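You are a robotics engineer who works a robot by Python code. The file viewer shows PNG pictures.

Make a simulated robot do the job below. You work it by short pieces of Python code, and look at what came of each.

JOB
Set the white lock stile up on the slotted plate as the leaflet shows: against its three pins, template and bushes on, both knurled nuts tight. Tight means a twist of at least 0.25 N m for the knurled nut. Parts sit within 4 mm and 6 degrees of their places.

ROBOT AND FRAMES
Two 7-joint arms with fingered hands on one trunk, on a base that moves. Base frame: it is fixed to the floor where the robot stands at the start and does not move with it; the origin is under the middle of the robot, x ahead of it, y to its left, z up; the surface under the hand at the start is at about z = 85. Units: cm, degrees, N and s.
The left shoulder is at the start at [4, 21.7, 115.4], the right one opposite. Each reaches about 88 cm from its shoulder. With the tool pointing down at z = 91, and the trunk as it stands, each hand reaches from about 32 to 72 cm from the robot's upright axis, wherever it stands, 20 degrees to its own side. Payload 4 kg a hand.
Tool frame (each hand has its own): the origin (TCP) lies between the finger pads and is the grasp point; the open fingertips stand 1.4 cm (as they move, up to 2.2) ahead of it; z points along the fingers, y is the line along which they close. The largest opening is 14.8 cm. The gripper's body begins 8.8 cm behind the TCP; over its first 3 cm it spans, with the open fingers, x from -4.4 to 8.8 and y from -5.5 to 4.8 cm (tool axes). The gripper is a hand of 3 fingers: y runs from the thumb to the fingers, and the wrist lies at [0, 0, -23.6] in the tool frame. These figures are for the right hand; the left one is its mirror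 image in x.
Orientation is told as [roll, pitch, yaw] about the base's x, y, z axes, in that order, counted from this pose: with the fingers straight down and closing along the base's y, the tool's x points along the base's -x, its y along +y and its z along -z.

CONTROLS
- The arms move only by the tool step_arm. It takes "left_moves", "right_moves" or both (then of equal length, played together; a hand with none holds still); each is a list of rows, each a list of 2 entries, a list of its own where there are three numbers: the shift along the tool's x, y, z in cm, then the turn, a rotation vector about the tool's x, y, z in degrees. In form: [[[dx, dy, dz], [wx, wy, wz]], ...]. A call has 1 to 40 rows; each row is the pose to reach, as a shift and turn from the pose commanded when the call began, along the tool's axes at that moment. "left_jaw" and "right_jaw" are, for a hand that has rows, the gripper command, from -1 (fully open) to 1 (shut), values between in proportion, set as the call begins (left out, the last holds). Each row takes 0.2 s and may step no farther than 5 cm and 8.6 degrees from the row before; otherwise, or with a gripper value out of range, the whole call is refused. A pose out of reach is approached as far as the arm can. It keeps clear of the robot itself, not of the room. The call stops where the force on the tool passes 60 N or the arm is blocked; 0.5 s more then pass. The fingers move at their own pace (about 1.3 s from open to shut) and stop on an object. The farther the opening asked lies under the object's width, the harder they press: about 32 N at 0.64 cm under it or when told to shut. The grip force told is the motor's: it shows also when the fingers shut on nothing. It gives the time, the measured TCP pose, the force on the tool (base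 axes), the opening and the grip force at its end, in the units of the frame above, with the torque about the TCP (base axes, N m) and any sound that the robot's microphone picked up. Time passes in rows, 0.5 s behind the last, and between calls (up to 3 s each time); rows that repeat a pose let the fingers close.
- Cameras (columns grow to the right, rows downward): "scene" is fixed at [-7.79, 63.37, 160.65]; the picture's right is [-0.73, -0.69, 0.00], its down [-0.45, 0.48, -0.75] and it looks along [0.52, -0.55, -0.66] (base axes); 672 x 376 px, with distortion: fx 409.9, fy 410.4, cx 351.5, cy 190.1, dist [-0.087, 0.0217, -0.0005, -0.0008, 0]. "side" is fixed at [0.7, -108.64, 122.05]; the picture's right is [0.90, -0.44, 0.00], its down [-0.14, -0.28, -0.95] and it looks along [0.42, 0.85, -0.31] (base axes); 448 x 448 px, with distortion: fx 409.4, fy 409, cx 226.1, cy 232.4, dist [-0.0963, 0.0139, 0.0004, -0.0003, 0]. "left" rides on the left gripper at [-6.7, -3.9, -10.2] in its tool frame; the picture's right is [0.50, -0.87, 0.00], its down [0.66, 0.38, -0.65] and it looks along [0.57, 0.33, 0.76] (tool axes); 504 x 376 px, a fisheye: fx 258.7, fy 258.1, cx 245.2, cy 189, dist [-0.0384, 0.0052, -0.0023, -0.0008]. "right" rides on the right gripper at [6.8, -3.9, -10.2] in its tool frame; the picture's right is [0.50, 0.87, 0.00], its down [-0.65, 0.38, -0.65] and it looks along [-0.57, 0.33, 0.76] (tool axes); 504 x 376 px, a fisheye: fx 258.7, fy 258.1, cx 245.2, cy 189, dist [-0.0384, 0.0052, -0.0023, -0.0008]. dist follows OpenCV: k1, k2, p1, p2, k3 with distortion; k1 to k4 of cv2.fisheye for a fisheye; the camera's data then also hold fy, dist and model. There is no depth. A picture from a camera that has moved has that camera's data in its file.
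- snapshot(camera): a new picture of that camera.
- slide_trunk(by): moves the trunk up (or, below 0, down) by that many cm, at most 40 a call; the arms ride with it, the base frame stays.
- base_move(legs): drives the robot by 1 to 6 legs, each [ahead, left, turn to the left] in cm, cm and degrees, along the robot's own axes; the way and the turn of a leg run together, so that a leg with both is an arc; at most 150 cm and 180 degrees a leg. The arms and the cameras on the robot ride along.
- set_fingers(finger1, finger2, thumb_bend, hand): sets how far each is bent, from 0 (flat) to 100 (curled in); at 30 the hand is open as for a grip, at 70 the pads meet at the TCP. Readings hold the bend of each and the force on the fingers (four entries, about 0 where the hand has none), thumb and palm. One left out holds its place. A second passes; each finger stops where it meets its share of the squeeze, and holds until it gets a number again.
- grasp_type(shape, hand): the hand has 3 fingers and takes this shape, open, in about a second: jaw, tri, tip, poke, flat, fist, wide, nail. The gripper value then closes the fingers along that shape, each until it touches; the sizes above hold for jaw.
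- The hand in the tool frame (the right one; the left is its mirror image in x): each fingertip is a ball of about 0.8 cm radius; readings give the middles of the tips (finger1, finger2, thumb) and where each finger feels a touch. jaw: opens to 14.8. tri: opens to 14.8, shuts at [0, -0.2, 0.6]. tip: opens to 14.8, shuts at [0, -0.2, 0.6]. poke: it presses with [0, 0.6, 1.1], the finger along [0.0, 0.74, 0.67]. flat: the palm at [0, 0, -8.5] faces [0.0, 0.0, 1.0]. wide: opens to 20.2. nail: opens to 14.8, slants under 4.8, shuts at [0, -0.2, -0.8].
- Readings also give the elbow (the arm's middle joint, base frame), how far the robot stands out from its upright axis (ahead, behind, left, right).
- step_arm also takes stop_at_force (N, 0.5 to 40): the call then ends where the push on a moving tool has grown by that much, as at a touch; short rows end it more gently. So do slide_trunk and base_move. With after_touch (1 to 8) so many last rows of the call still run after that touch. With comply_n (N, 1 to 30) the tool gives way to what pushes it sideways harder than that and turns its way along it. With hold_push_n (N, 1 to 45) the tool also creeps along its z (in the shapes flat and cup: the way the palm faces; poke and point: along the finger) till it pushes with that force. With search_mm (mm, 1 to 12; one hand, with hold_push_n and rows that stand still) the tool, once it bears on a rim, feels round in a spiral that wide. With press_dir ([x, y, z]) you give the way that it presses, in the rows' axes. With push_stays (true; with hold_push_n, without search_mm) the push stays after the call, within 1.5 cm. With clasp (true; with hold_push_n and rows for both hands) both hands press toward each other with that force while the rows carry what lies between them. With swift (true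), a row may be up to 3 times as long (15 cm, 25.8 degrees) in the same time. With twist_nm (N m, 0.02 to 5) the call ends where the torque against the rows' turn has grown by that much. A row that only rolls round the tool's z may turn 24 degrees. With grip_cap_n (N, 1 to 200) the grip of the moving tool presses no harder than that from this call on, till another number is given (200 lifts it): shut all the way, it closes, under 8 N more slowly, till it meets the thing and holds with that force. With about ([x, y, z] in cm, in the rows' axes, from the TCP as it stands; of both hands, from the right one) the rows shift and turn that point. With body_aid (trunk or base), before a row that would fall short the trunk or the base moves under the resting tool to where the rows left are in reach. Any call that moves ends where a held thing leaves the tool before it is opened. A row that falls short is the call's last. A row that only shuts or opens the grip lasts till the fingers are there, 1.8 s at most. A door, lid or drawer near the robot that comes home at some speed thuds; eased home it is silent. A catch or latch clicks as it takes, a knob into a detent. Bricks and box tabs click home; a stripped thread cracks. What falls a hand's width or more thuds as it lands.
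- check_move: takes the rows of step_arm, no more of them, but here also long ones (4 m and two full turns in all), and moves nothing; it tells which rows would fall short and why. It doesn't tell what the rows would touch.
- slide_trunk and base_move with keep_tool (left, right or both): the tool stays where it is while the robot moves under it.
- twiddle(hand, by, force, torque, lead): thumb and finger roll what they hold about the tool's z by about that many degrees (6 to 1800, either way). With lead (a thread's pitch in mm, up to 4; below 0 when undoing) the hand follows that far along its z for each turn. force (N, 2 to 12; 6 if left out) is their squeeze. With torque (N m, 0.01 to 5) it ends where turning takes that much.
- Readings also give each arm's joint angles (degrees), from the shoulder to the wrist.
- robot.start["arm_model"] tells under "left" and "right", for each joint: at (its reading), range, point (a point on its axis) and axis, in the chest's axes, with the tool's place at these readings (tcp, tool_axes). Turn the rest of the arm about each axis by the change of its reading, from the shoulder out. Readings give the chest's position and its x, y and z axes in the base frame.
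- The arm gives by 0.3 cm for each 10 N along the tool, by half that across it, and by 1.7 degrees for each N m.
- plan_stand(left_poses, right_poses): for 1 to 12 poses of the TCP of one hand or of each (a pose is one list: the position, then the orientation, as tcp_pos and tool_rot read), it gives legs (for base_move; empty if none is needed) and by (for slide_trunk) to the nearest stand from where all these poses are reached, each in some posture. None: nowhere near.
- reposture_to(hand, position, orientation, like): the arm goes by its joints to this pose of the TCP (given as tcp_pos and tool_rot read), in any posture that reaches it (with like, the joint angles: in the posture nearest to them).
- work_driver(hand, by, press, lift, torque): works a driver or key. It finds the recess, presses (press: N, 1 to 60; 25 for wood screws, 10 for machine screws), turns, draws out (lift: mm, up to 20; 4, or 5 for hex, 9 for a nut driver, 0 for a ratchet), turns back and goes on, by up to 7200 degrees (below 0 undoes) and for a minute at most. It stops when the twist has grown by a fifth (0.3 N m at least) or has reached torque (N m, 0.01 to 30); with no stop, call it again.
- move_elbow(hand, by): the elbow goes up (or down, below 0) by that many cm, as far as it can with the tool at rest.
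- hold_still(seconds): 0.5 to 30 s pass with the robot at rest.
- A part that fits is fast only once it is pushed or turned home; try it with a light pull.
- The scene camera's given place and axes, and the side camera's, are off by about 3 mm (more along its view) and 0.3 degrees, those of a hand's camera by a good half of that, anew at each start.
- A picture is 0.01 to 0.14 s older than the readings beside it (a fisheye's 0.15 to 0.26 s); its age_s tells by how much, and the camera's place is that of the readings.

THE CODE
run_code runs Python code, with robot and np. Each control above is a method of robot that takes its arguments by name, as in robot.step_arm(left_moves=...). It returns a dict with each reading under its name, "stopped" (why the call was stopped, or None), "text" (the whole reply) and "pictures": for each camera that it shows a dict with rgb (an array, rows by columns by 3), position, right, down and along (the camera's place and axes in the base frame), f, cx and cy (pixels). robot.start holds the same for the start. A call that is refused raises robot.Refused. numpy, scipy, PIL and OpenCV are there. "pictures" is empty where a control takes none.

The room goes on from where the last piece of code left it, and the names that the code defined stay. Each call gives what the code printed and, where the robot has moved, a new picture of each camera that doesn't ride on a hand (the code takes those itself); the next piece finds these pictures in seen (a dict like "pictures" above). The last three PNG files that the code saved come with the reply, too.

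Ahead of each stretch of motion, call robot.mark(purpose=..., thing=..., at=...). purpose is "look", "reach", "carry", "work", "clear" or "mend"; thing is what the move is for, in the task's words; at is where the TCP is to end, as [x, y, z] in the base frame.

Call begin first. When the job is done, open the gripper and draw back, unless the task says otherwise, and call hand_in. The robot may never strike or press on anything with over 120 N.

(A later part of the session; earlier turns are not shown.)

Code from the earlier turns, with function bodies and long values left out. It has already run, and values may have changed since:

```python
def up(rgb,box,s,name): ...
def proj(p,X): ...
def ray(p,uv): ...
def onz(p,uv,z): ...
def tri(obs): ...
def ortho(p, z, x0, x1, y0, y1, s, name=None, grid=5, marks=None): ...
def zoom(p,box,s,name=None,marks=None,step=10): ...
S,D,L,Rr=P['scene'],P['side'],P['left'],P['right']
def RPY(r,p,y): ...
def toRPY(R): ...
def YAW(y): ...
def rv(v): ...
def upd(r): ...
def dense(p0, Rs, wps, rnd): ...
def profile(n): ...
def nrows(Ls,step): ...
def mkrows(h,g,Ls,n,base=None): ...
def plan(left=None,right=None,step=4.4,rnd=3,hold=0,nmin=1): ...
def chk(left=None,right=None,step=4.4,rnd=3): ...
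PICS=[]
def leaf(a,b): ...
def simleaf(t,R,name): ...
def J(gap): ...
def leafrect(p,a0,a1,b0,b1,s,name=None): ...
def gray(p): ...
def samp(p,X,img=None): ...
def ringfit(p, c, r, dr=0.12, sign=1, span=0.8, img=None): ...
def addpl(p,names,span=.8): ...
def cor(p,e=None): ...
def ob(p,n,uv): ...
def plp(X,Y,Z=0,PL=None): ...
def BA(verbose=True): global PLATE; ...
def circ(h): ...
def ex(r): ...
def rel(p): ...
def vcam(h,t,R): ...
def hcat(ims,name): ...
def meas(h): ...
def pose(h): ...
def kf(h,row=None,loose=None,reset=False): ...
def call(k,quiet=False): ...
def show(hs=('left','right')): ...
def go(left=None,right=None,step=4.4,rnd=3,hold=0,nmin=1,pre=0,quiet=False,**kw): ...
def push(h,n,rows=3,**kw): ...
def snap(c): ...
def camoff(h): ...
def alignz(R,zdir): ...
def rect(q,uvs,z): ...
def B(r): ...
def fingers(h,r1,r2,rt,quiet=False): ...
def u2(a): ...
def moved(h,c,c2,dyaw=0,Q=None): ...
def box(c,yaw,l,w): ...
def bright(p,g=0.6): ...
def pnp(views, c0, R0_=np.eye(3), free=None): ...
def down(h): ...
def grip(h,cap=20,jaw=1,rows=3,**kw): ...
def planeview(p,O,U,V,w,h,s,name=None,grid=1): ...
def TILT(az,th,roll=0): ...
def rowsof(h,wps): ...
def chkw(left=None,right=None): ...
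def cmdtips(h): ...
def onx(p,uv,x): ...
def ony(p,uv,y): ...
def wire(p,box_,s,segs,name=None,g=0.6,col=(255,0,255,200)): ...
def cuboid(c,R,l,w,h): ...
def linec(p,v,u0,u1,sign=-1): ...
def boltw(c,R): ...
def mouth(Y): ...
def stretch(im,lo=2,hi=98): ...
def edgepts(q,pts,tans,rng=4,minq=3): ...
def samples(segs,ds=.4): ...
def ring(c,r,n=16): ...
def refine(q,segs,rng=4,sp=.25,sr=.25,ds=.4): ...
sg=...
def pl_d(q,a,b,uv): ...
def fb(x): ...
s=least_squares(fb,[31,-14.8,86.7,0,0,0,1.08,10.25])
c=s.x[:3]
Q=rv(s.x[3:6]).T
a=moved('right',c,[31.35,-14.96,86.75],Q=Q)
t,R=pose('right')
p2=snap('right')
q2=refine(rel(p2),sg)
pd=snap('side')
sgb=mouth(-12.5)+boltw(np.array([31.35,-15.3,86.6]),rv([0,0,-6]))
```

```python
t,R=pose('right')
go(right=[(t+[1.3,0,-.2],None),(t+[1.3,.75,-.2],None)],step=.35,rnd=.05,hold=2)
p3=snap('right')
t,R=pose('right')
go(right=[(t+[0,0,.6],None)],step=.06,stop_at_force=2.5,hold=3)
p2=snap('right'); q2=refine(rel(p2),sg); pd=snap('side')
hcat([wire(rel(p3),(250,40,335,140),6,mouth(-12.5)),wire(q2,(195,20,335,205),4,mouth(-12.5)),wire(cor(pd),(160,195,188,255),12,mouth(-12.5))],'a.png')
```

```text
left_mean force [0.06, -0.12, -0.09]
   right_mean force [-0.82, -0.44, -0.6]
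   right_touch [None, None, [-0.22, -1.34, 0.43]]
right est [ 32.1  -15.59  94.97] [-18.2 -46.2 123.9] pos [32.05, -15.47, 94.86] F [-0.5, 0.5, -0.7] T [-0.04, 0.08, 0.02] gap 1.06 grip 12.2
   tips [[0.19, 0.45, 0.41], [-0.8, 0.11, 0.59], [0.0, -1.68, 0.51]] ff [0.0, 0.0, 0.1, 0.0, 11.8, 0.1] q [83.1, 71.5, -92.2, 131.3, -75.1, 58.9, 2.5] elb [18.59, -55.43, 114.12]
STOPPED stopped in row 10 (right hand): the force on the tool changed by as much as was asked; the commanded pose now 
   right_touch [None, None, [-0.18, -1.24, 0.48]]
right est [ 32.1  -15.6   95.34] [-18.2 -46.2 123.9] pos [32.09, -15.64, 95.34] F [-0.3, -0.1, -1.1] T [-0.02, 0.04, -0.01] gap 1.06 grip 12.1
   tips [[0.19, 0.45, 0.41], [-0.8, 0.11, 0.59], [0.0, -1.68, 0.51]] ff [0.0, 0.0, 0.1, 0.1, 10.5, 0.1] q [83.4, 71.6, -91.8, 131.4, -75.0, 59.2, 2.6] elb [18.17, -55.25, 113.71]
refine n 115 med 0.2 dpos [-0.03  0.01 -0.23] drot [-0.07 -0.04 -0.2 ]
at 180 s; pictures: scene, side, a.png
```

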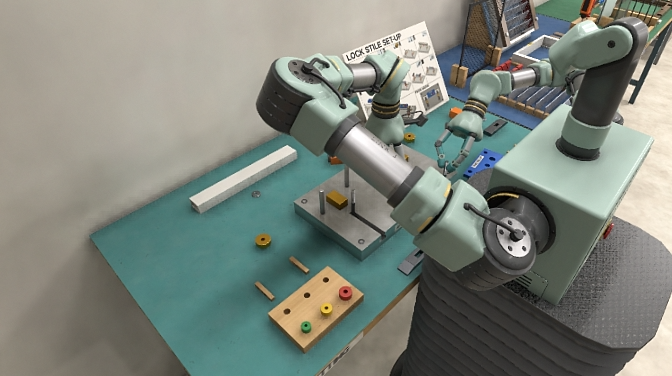

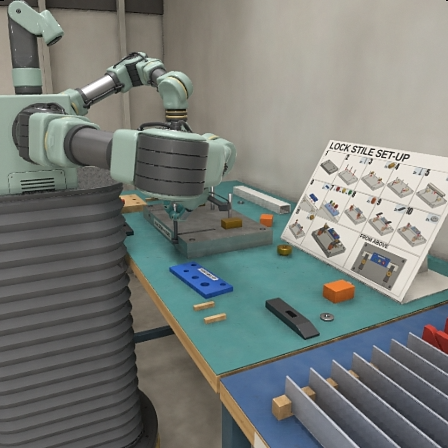

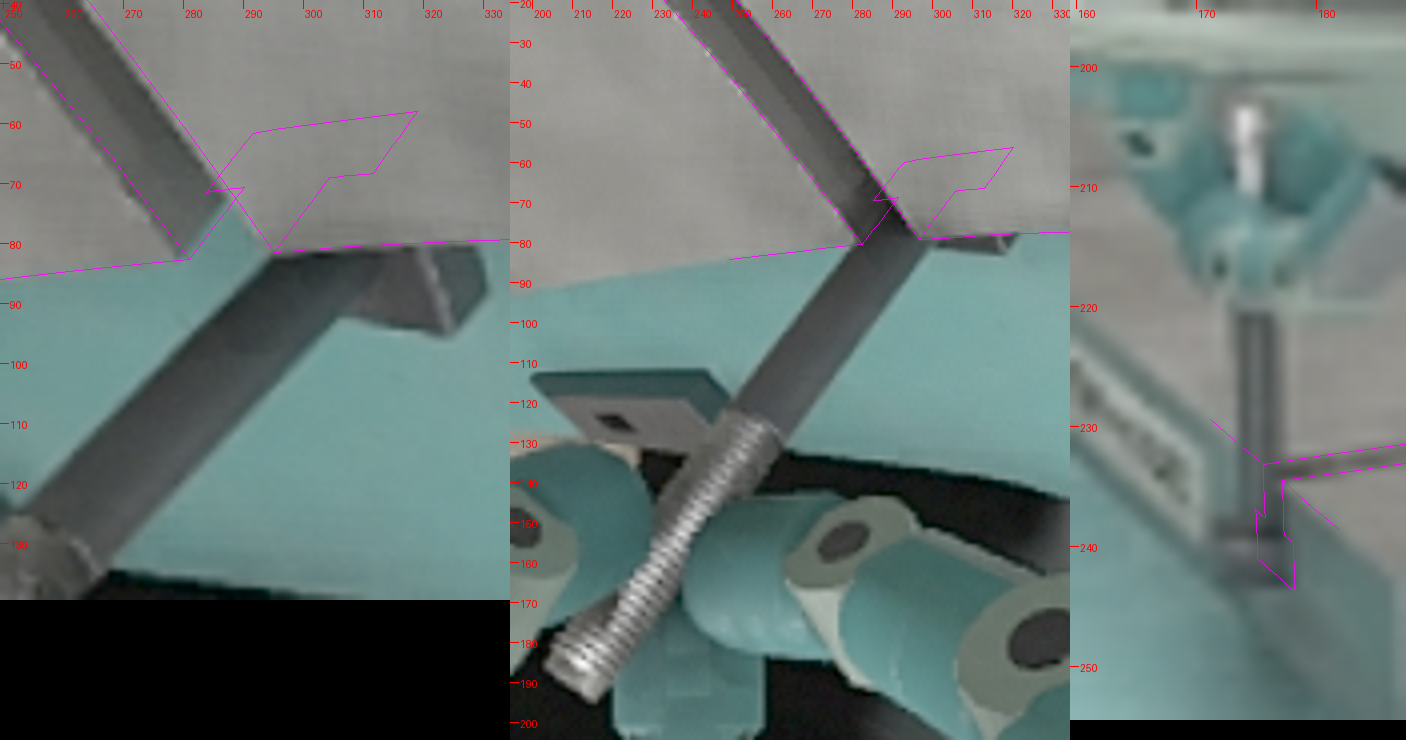

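```python
robot.mark(purpose='work',thing='right T-bolt',at=[42.4,-15.9,95.3])
go(right=[moved('right',[32.6,-14.6,86.75],[32.9,-14.9,86.68],Q=rv([0,-1,6]))],step=1.0,hold=2)
t,R=pose('right')
go(right=[(t+[10.2,0,0],None)],step=.5,stop_at_force=2.5)
p2=snap('right'); pd=snap('side')
hcat([wire(rel(p2),(180,0,350,205),4,mouth(-12.5)),wire(cor(pd),(160,195,225,255),10,mouth(-12.5))],'a.png')
```

```text
left_mean force [-0.24, -0.03, -0.17]
   right_mean force [0.23, -0.03, 0.17]
   right_touch [None, None, [-0.21, -1.21, 0.53]]
right est [ 32.36 -15.94  95.19] [-19.3 -45.5 130.7] pos [32.39, -15.89, 95.13] F [-0.3, 0.2, 0.4] T [0.01, -0.01, 0.02] gap 1.06 grip 12.4
   tips [[0.19, 0.45, 0.41], [-0.8, 0.11, 0.59], [0.0, -1.68, 0.51]] ff [0.0, 0.0, 0.0, 0.0, 10.8, 0.0] q [83.3, 69.9, -91.4, 128.0, -73.2, 64.4, -6.6] elb [19.2, -54.66, 113.69]
   right_touch [None, None, [-0.19, -1.18, 0.52]]
right est [ 42.58 -15.9   95.17] [-19.4 -45.5 130.7] pos [42.6, -15.83, 95.14] F [-0.6, -1.5, 1.0] T [0.03, 0.09, 0.0] gap 1.06 grip 12.1
   tips [[0.19, 0.45, 0.41], [-0.8, 0.11, 0.59], [0.0, -1.68, 0.51]] ff [0.0, 0.1, 0.0, 0.0, 10.8, 0.0] q [83.8, 58.4, -89.4, 105.6, -70.7, 74.6, -18.7] elb [25.29, -51.23, 112.71]
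at 187 s; pictures: scene, side, a.png
```

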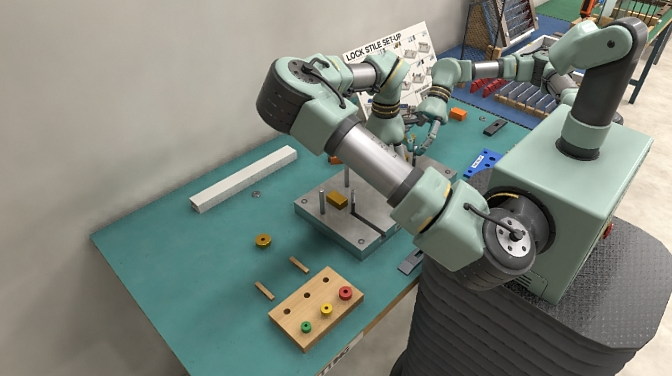

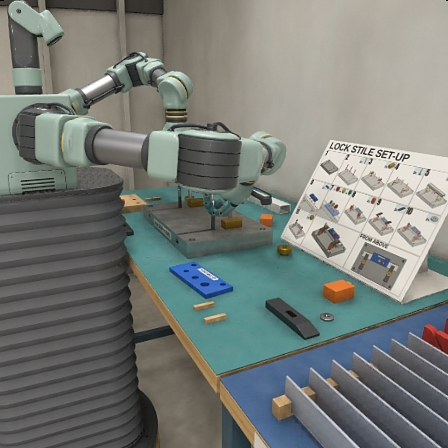

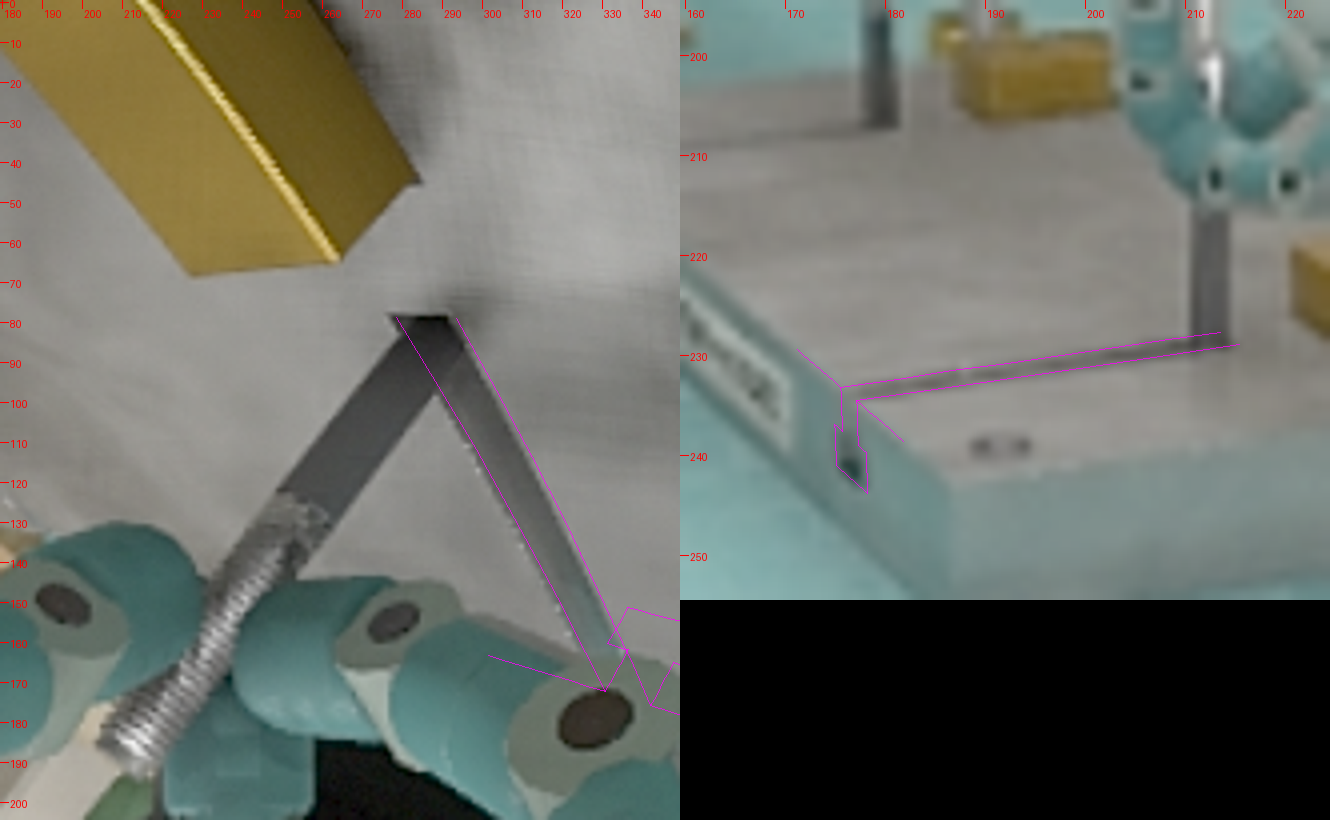

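```python
pf=[q for q in PICS if q['cam']=='right' and abs(q['tcp'][0][0]-78.37)<.05][-1]; qf=rel(pf)
a,b=onz(qf,(368.5,2.2),85.1),onz(qf,(322,23.6),85.1); print(a,b,ony(qf,(358.5,35.4),a[1]),ony(qf,(309.3,53.3),a[1]))
for z in(87.85,):
    rect(cor(S),[(188.3,197.5),(198,205.2),(296,150),(286.8,144.3)],z)
print(onz(cor(S),(199.3,213.3),84.85),onz(cor(S),(296.3,157.8),84.85))
rect(cor(D),[(233,186.2),(279.5,205.8),(290,204),(242.5,185.3)],87.85)
print(onz(cor(D),(279.5,213.5),84.85),onz(cor(D),(290,212),84.85))
def TL(th,yaw): return rv([0,-th,0])@YAW(yaw)
t,R=pose('left')
for th in(12,15,18,21):
    Rg=TL(th,90); print(th); chkw(left=[([55,12,104],YAW(0)),([72,18,94],Rg),([74.4,18,86.8],Rg)])
```

```text
[74.63117087  1.53034686 85.1       ] [79.02468241  1.54221752 85.1       ] [74.59392199  1.53034686 88.00119539] [78.93386744  1.53034686 87.95776005]
z 87.85 ctr [76.62 18.33 87.85] len [4.59, 33.73, 4.38, 33.99] ang [-176.9, -89.9, -0.1, 89.8]
[74.67975406 35.38044831 84.85      ] [74.5871723   1.47010221 84.85      ]
z 87.85 ctr [76.25 17.89 87.85] len [34.01, 4.56, 33.44, 4.28] ang [-90.3, 6.6, 90.2, 179.2]
[74.81194448  1.81424729 84.85      ] [79.09051396  1.88136253 84.85      ]
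12
left hand would fall short: row 2, 3 (row 2: joint 7 at its end (1 is at the shoulder); short by 13.5 cm and 177.0 degrees; no clear posture reaches the last pose from here; it does with the base 10.0 cm ahead and 0.0 to the left; it does with the tool turned by [0.0, -30.0, 0.0] degrees about the base axes; with body_aid the robot looks for a place from which the rows are in reach)
15
left hand would fall short: row 2, 3 (row 2: joint 7 at its end (1 is at the shoulder); short by 13.5 cm and 175.0 degrees; another posture of the arm reaches the last pose; with body_aid the robot looks for a place from which the rows are in reach)
18
left hand would fall short: row 2, 3 (row 2: joint 7 at its end (1 is at the shoulder); short by 13.5 cm and 175.0 degrees; another posture of the arm reaches the last pose; with body_aid the robot looks for a place from which the rows are in reach)
21
left hand would fall short: row 2, 3 (row 2: joint 7 at its end (1 is at the shoulder); short by 13.5 cm and 175.0 degrees; another posture of the arm reaches the last pose; with body_aid the robot looks for a place from which the rows are in reach)
at 187 s; pictures: scene, side
```

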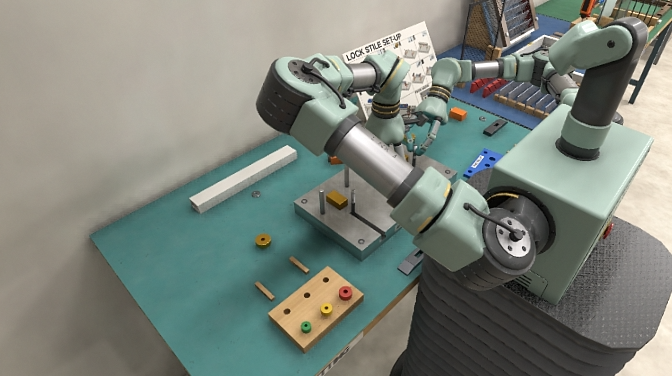

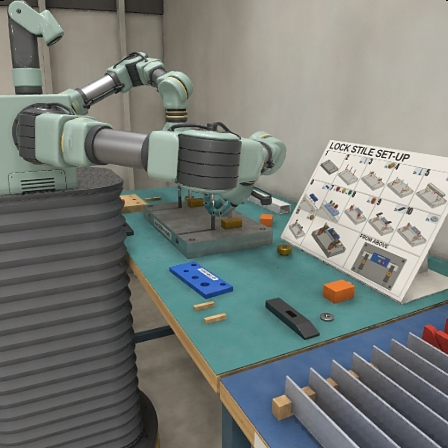

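```python
def unwrap(rows):
    last=np.zeros(3)
    for r in rows:
        v=np.array(r[1]); n=np.linalg.norm(v)
        if n>1e-6:
            v=min((v/n*(n+k*360) for k in(-1,0,1)),key=lambda u:np.linalg.norm(u-last))
        r[1]=[float(x) for x in v]; last=v
    return rows
_mk=mkrows; _ro=rowsof
def mkrows(*a,**k): return unwrap(_mk(*a,**k))
def rowsof(*a,**k): return unwrap(_ro(*a,**k))
for th in(10,12,14,16,18):
    Rg=TL(th,90); print(th); chkw(left=[([55,12,104],YAW(0)),([71,18,94],Rg),([74.4,18.4,86.9],Rg)])
```

```text
10
left hand would fall short: row 3 (row 3: the arm is stretched; short by 3.8 cm and 0.0 degrees; no clear posture reaches the last pose from here; it does with the base 10.0 cm ahead and 0.0 to the left; it does with the tool turned by [0.0, -30.0, 0.0] degrees about the base axes; with body_aid the robot looks for a place from which the rows are in reach)
12
left hand would fall short: row 3 (row 3: the arm is stretched; short by 2.0 cm and 0.0 degrees; no clear posture reaches the last pose from here; it does with the base 10.0 cm ahead and 0.0 to the left; it does with the tool turned by [0.0, -30.0, 0.0] degrees about the base axes; with body_aid the robot looks for a place from which the rows are in reach)
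14
every row is in reach
16
every row is in reach
18
every row is in reach
at 187 s; pictures: scene, side
```

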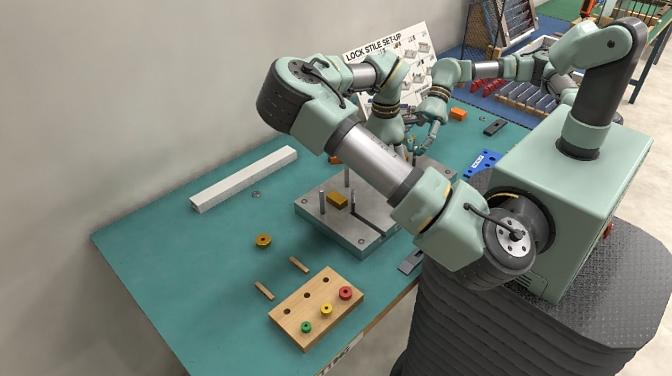

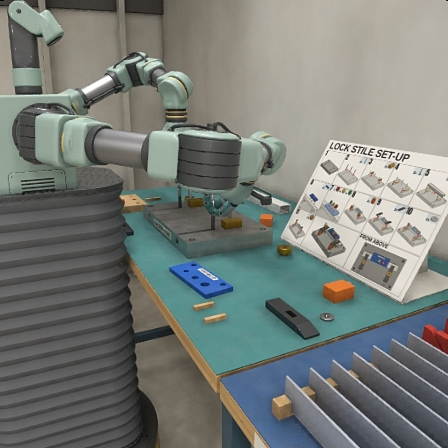

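```python
rect(cor(Rr),[(168.5,26),(266.3,57.3),(283,23.5),(181,-8)],85.85)
print([onz(cor(Rr),uv,85.85).round(2) for uv in[(168.5,26),(266.3,57.3),(283,23.5),(181.5,21.5),(256,46.3)]])
Rs=TL(14,90); TS=np.array([73.55,18.4,85.78])-Rs@np.array([0,.4,.58])
tr,R=pose('right')
wl=[([55,14,104],YAW(0)),(TS+[-3,0,9],Rs),(TS+[-1.2,0,5],Rs)]
wr=[(tr-R[:,2]*6,None),([33,-29,99],YAW(100)),([27.4,-35.3,92],YAW(97))]
r=robot.check_move(**plan(wl,wr,4.6)); print(r['text'][:200])
if 'every row' in r['text']:
    robot.mark(purpose='reach',thing='lock stile',at=TS.tolist())
    go(left=wl,right=wr,step=4.6,pre=2,right_jaw=J(4.5),left_jaw=J(11.6),hold=1)
    fingers('left',.85,.85,6.7)
    pl=snap('left'); pr=snap('right')
    zoom(rel(pl),(0,0,504,376),2.5,'a.png',step=50,marks=box([76.75,18.4,87.85],0,4.4,34))
    ortho(rel(pr),85.85,22,38,-46,-24,55,'b.png',grid=2)
```

```text
z 85.85 ctr [ 30.76 -34.73  85.85] len [15.79, 6.11, 15.83, 5.82] ang [98.2, -172.4, -80.8, 7.9]
[array([ 34.84, -42.15,  85.85]), array([ 32.59, -26.52,  85.85]), array([ 26.53, -27.32,  85.85]), array([ 33.39, -40.61,  85.85]), array([ 31.85, -28.77,  85.85])]
every row is in reach
left fingertips at the last pose, as now bent (base frame): [[72.0, 19.7, 90.6], [71.9, 17.1, 90.6], [75.3, 18.4, 91.4]]
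right fingertips at the last pose, as now bent (base fram
left est [72.74 18.28 91.25] [-13.9  -0.2  90.2] pos [72.75, 18.27, 91.24] F [1.1, -0.2, -0.1] T [0.03, 0.0, -0.02] gap 11.31 grip 0.1
   tips [[-5.71, 3.3, 0.57], [5.64, 3.31, 0.61], [0.02, -6.62, 0.61]] ff [0.0, 0.0, 0.0, 0.0, 0.0, 0.0] q [95.4, 12.9, -111.5, 39.5, -100.3, 81.3, 2.7] elb [40.22, 27.13, 117.65]
right est [ 27.3  -35.44  91.98] [ 0.2 -0.  96.9] pos [27.28, -35.47, 91.97] F [-0.1, 0.4, 0.7] T [-0.02, -0.01, 0.01] gap 4.58 grip 0.0
   tips [[2.6, 1.47, 0.67], [-2.7, 1.44, 0.51], [0.04, -3.04, 0.55]] ff [0.0, 0.0, 0.0, 0.0, 0.1, 0.0] q [107.2, 84.3, -107.3, 144.4, -123.6, 107.5, 18.6] elb [10.27, -57.76, 116.79]
   left_mean force [-0.02, 0.16, 0.05]
   right_mean force [-0.19, -0.08, 0.19]
left est [72.74 18.28 91.25] [-13.9  -0.2  90.2] pos [72.74, 18.28, 91.24] F [0.6, 0.2, 0.4] T [0.02, -0.01, -0.01] gap 8.94 grip 0.0
   tips [[-4.42, 2.6, 0.87], [4.25, 2.49, 0.92], [0.01, -6.86, 0.54]] ff [0.1, 0.0, 0.0, 0.0, 0.0, 0.0] q [95.4, 12.9, -111.5, 39.5, -100.3, 81.3, 2.8] elb [40.22, 27.13, 117.65]
at 196 s; pictures: scene, side, a.png, b.png
```

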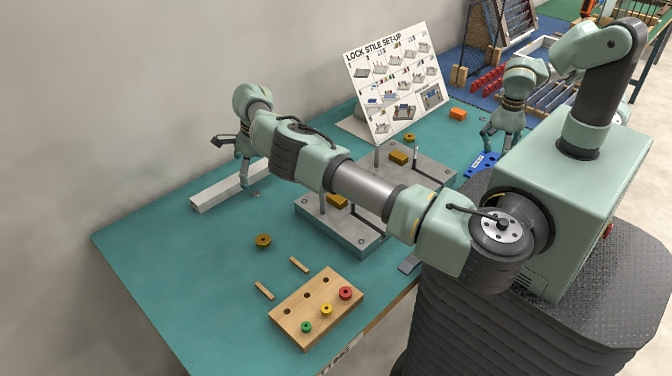

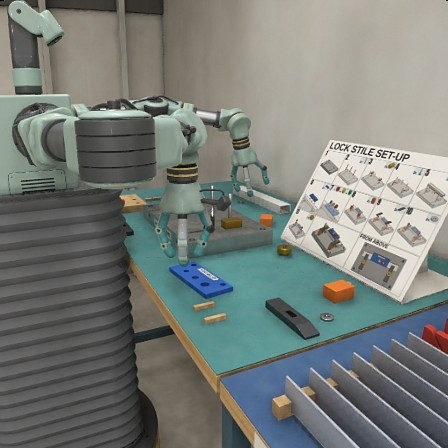

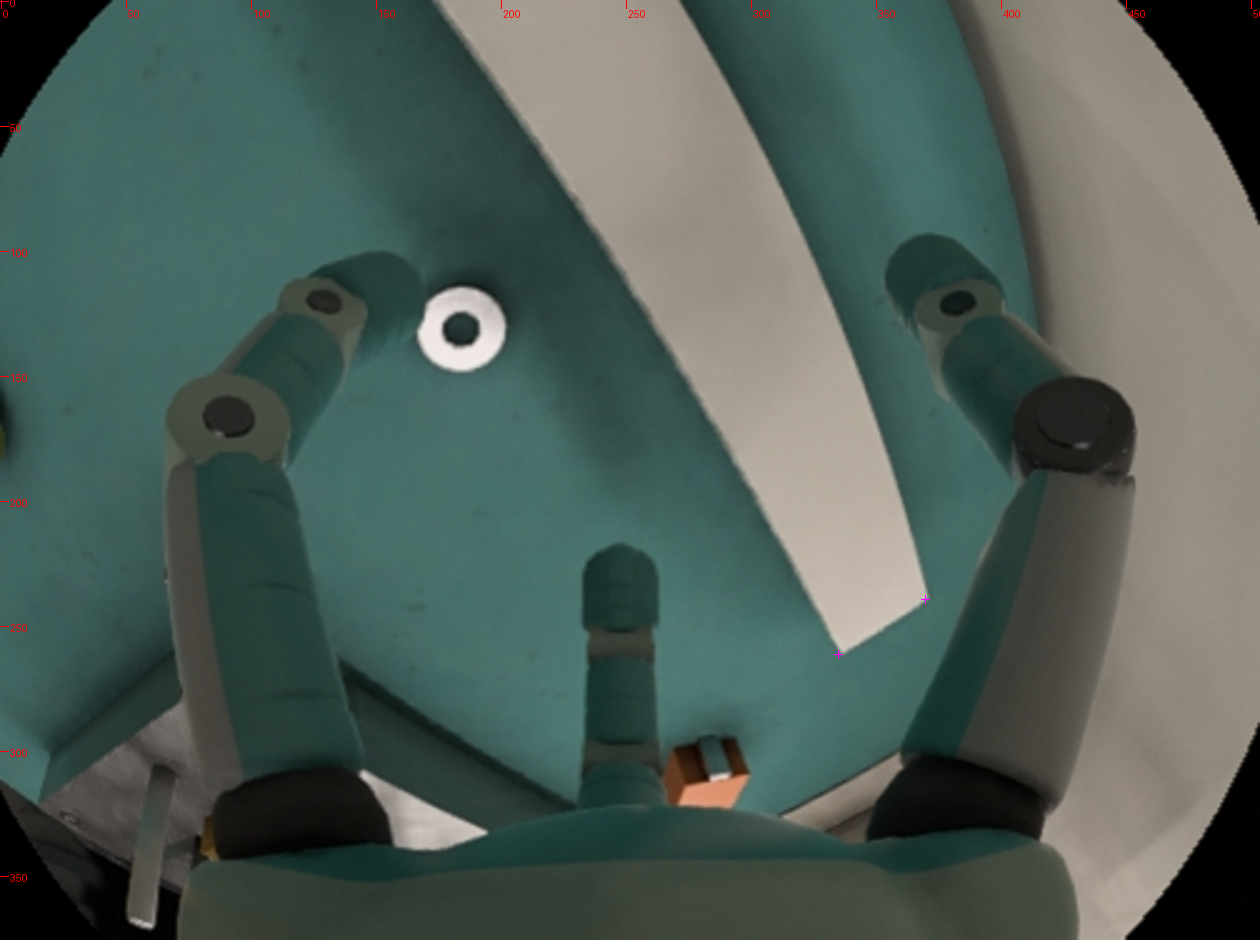

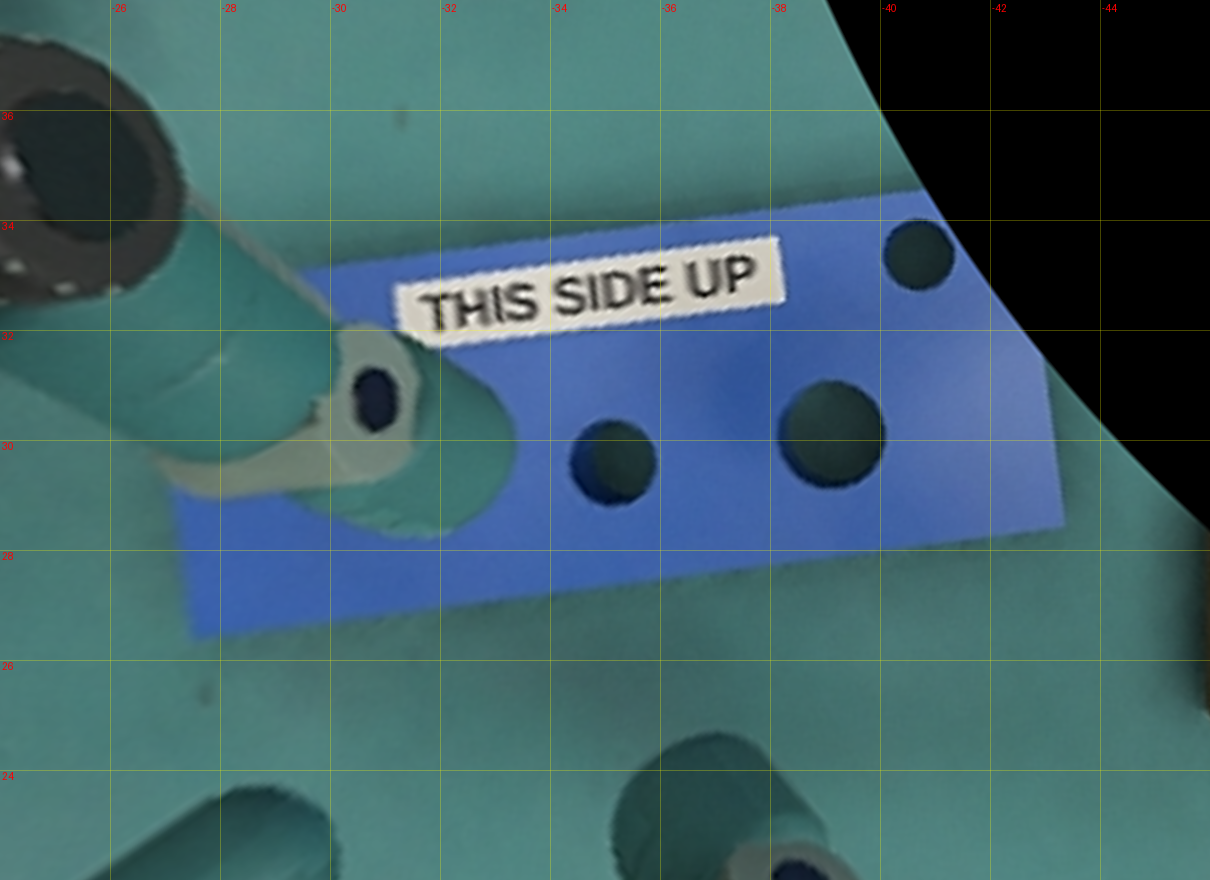

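```python
ql=rel(pl)
print([onz(ql,uv,87.85).round(2) for uv in[(175,0),(230,77),(280,163),(336,261),(272,0),(325,100),(370.5,239.5)]])
print('washer',ringfit(ql,[70,20.2,85.15],1.2,sign=-1))
robot.mark(purpose='reach',thing='lock stile',at=TS.tolist())
go(left=[(TS+[-.3,0,1.6],Rs)],step=1.5,hold=3,grip_cap_n=22)
```

```text
[array([74.66, 27.63, 87.85]), array([74.72, 22.16, 87.85]), array([74.54, 15.55, 87.85]), array([74.67,  1.35, 87.85]), array([79.08, 24.94, 87.85]), array([79.15, 17.84, 87.85]), array([79.03,  1.24, 87.85])]
washer (array([70.19685256, 20.15103315, 85.15      ]), array([184.26201469, 131.69891386]), np.float64(0.9803910867758624))
   left_mean force [-0.13, -0.07, 0.31]
   right_mean force [-0.09, 0.11, -0.12]
left est [73.41 18.44 88.1 ] [-14.1   0.1  89.8] pos [73.33, 18.47, 88.15] F [0.7, -0.4, -0.7] T [0.0, 0.01, 0.01] gap 5.93 grip 0.1
   tips [[-0.87, 0.56, 0.54], [0.8, 0.52, 0.57], [0.01, -6.86, 0.59]] ff [0.0, 0.0, 0.0, 0.1, 0.0, 0.0] q [91.4, 11.1, -110.7, 34.0, -99.7, 78.6, 0.0] elb [40.25, 25.79, 114.93]
at 198 s; pictures: scene, side
```

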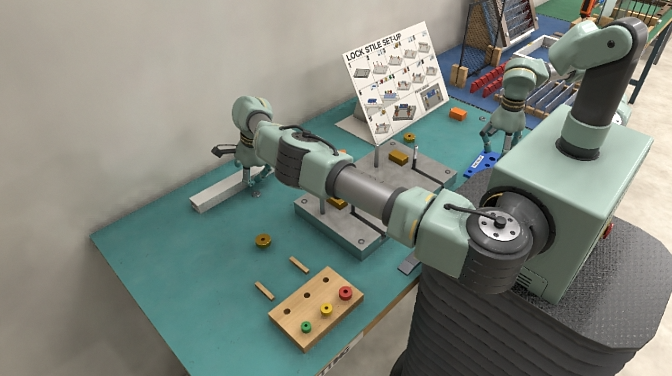

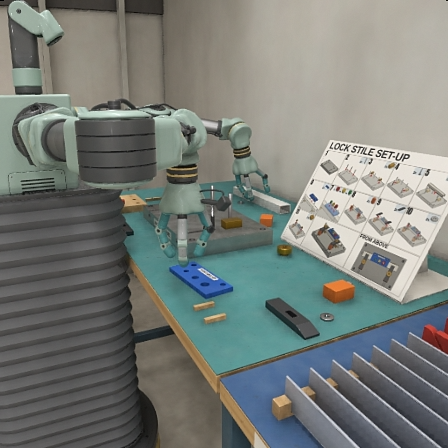

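```python
go(left=[([74.1,18.35,87.3],Rs),([74.1,18.35,86.1],Rs)],step=.5,stop_at_force=3,rnd=.3)
t,R=pose('left')
go(left=[(t+[0,0,.12],None)],quiet=True)
grip('left',24,rows=9)
pl=snap('left'); ps=snap('scene')
hcat([zoom(bright(rel(pl)),(170,60,420,260),4),zoom(bright(cor(ps)),(225,145,285,205),9)],'a.png')
```

```text
STOPPED stopped in row 6 (left hand): the force on the tool changed by as much as was asked; the commanded pose now li
   left_touch [[-0.34, 0.84, 1.59], None, None]
left est [73.92 18.42 86.79] [-14.   0.  90.] pos [74.0, 18.49, 86.82] F [0.1, 0.3, -0.3] T [-0.02, 0.02, -0.01] gap 5.81 grip 0.3
   tips [[-0.81, 0.45, 0.61], [0.8, 0.52, 0.57], [0.01, -6.86, 0.59]] ff [0.3, 0.0, 0.1, 0.0, 0.0, 0.1] q [88.4, 6.4, -110.0, 22.5, -98.2, 79.6, -6.6] elb [40.73, 22.55, 113.2]
   left_mean force [-0.8, 0.09, 0.93]
   left_touch [None, None, [0.0, -4.67, 0.27]]
   right_mean force [0.14, 0.07, 0.01]
left est [74.02 18.43 86.79] [-13.9   0.1  90.1] pos [74.03, 18.46, 86.84] F [-0.6, -0.5, 2.2] T [-0.04, 0.09, 0.01] gap 3.84 grip 24.1
   tips [[-0.42, 0.27, 0.67], [0.47, 0.37, 0.6], [0.03, -5.08, 0.52]] ff [0.0, 0.1, 0.0, 0.0, 22.6, 0.0] q [88.3, 5.9, -109.9, 21.3, -98.0, 80.0, -7.5] elb [40.55, 22.51, 113.49]
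circle (array([ 0.33, -2.36]), 1.93, np.float64(0.6))
at 203 s; pictures: scene, side, a.png
```

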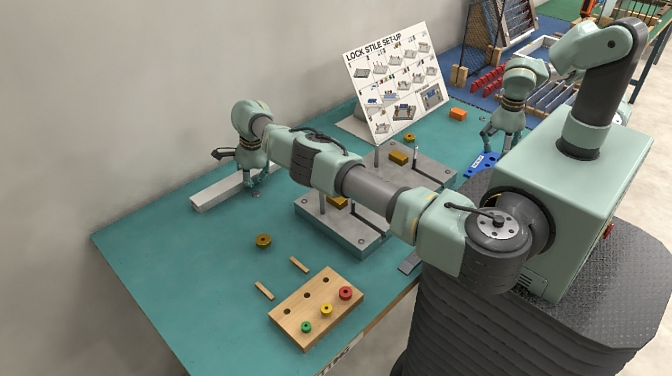

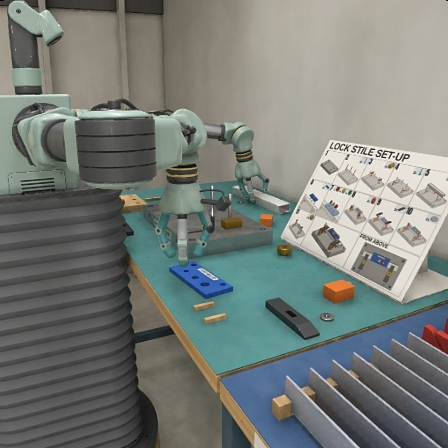

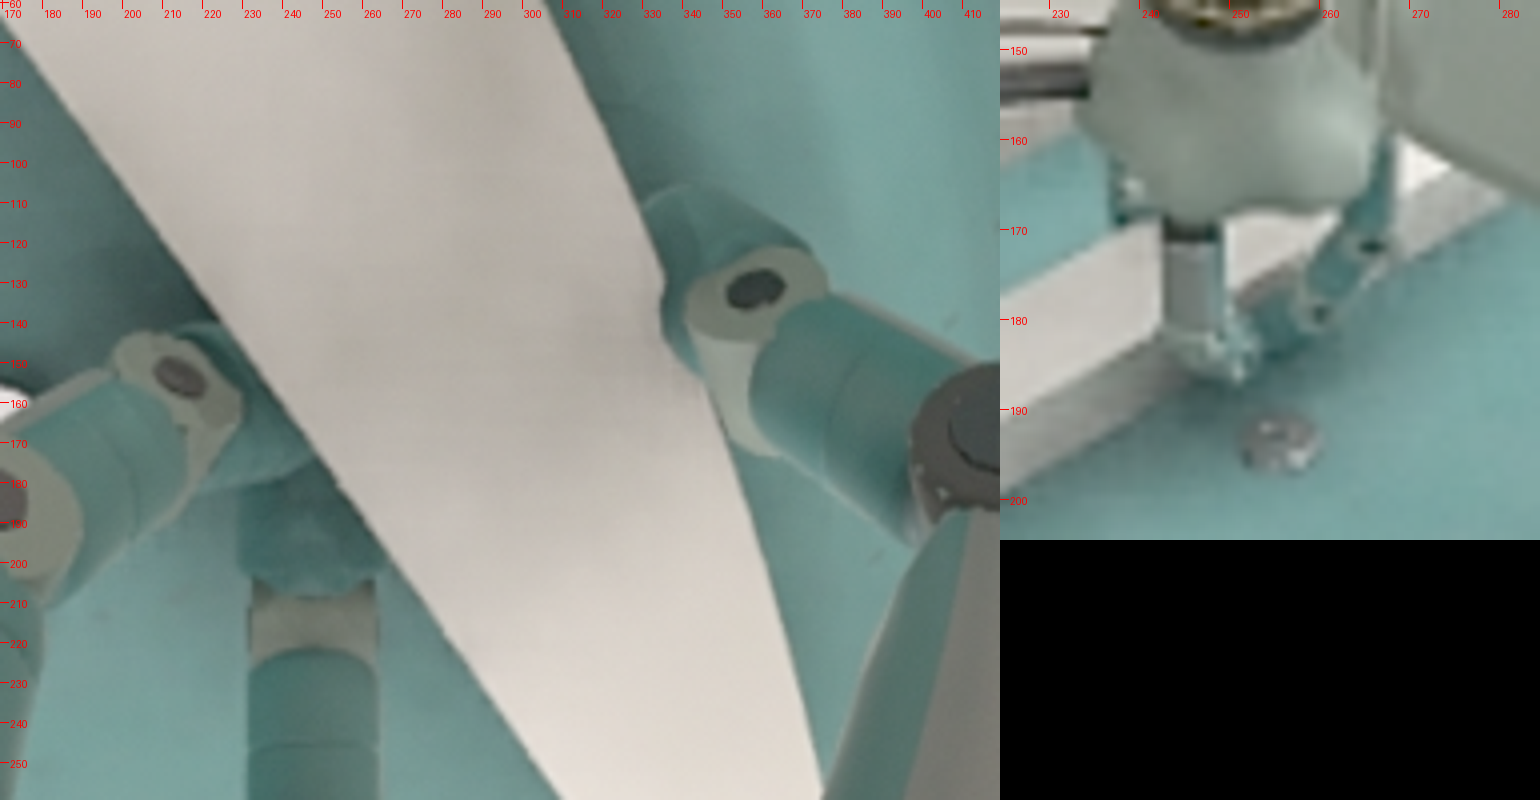

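```python
t,R=pose('left')
robot.mark(purpose='carry',thing='lock stile',at=[45.6,-2.46,92.7])
go(left=[(t+[-.8,0,1.6],None)],step=.7,hold=3)
pl=snap('left'); ps=snap('scene'); pd=snap('side')
t,R=pose('left')
sgs=cuboid([76.7-.8,18.35,84.9+1.6],np.eye(3),4.4,34,3)
hcat([wire(rel(pl),(150,0,420,290),3,sgs),wire(cor(ps),(180,125,310,220),6,sgs)],'a.png')
```

```text
left_mean force [-0.36, 0.34, -3.41]
   left_touch [None, None, [-0.02, -4.7, 0.47]]
   right_mean force [-0.32, 0.29, 0.02]
left est [73.21 18.4  88.42] [-13.9   0.1  90.1] pos [73.18, 18.31, 88.37] F [0.3, 0.3, -4.2] T [-0.03, 0.1, -0.02] gap 3.83 grip 24.0
   tips [[-0.42, 0.27, 0.67], [0.52, 0.3, 0.59], [0.03, -5.08, 0.52]] ff [0.1, 0.0, 0.1, 0.0, 21.8, 0.0] q [91.8, 11.3, -110.9, 34.8, -99.8, 79.1, 0.7] elb [40.42, 25.84, 115.48]
at 204 s; pictures: scene, side, a.png
```

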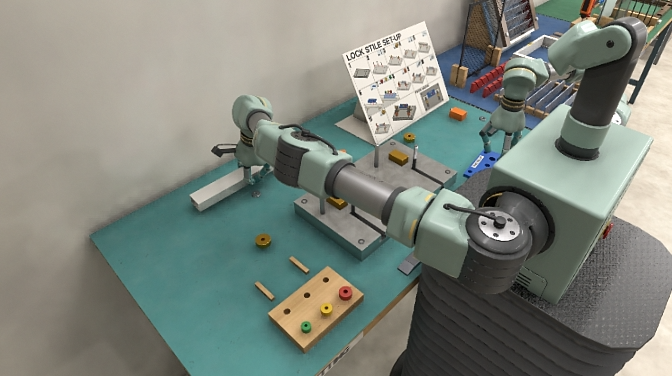

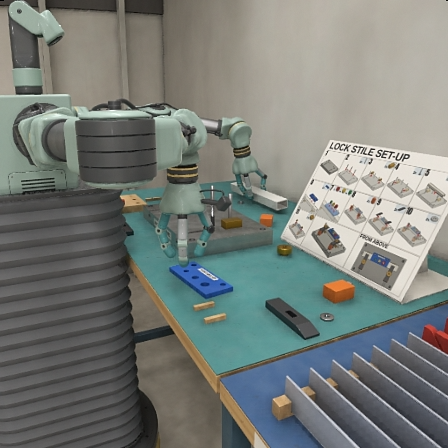

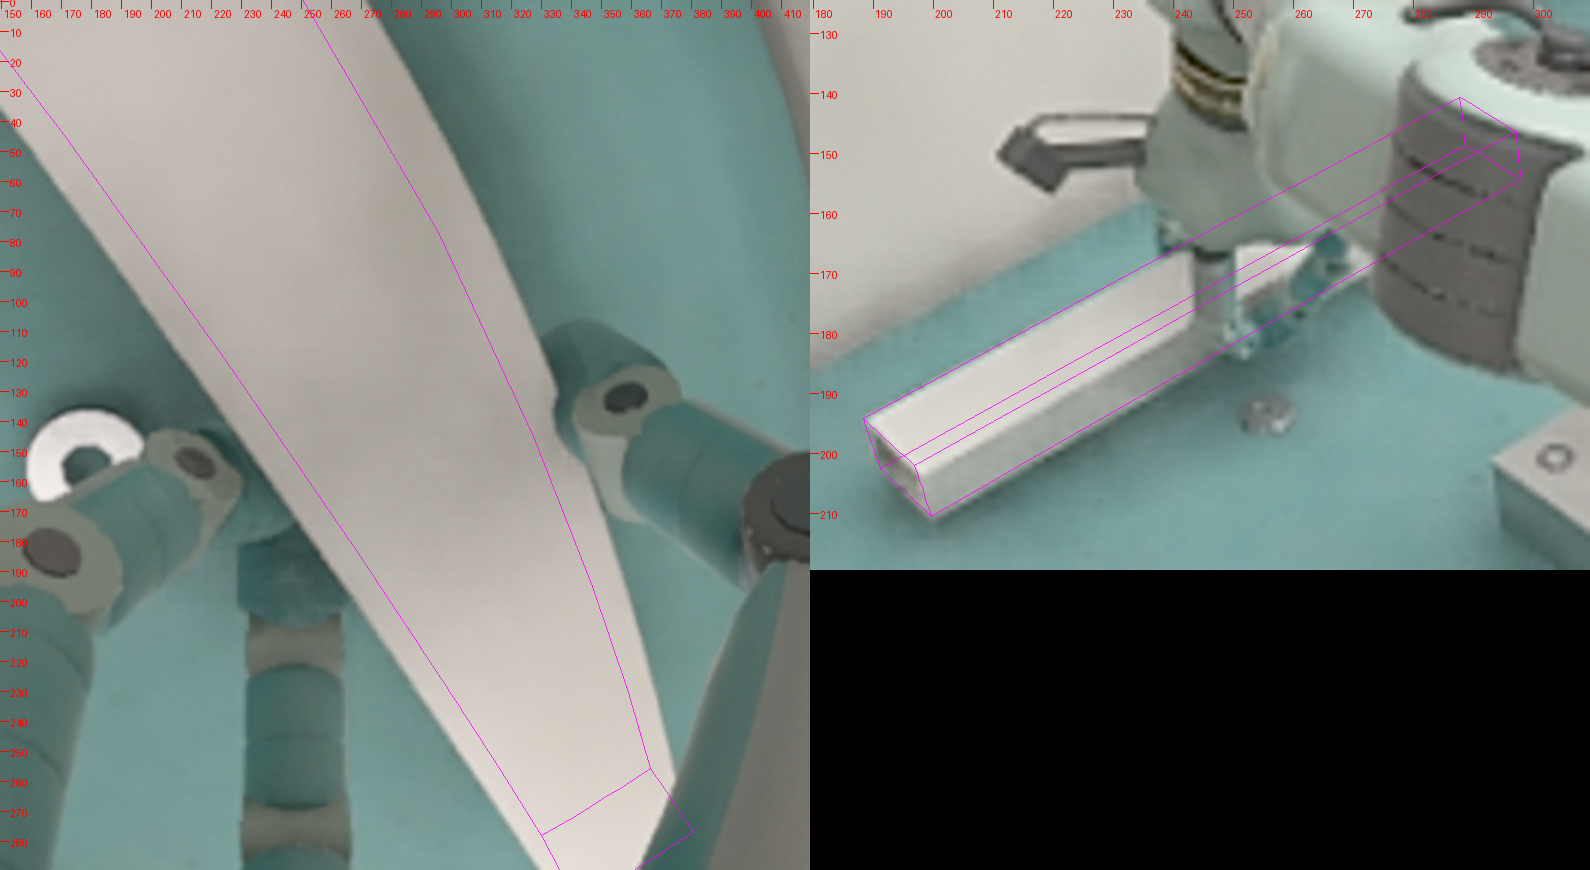

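```python
import inspect
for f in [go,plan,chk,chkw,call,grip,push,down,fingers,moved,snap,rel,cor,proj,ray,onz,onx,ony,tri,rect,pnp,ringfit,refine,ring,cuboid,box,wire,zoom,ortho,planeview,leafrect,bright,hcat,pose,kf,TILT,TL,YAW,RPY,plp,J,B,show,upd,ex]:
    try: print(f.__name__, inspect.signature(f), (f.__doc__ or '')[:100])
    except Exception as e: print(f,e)
print(pose('left'),pose('right'))
s=snap('scene'); d=snap('side'); l=snap('left')
from PIL import Image
Image.fromarray(s['rgb']).resize((1344,752),Image.LANCZOS).save('s.png')
Image.fromarray(l['rgb']).resize((1008,752),Image.LANCZOS).save('l.png')
Image.fromarray(d['rgb']).resize((896,896),Image.LANCZOS).save('d.png')
```

```text
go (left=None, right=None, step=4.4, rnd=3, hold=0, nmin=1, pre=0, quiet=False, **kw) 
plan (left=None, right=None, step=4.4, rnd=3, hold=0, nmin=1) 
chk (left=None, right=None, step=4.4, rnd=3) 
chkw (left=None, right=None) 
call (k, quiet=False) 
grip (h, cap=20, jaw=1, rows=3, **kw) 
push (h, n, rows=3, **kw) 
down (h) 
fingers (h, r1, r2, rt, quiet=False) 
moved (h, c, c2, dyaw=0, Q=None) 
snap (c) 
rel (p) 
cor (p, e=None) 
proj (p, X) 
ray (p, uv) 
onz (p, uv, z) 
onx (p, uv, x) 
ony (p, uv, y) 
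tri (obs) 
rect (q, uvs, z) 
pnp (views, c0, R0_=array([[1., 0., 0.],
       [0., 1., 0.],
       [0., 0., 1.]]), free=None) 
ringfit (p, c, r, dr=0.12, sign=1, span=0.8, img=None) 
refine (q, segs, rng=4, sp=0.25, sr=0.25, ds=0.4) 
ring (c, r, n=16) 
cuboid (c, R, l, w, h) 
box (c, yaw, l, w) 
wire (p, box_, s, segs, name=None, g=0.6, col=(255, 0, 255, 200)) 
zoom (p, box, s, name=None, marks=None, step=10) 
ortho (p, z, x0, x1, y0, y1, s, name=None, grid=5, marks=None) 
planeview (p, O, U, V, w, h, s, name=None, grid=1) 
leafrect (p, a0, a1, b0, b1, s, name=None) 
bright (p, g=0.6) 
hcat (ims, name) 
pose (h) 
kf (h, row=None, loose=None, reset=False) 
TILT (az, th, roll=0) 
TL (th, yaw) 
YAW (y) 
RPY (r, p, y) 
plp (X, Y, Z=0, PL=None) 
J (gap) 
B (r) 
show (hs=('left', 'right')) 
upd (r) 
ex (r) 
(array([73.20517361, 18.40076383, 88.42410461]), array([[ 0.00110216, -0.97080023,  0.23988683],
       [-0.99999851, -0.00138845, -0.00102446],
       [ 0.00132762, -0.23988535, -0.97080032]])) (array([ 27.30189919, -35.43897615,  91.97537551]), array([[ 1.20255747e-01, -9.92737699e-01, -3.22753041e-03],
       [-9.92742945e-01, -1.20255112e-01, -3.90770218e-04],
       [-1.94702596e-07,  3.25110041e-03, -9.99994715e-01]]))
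at 204 s; pictures: s.png, l.png, d.png
```

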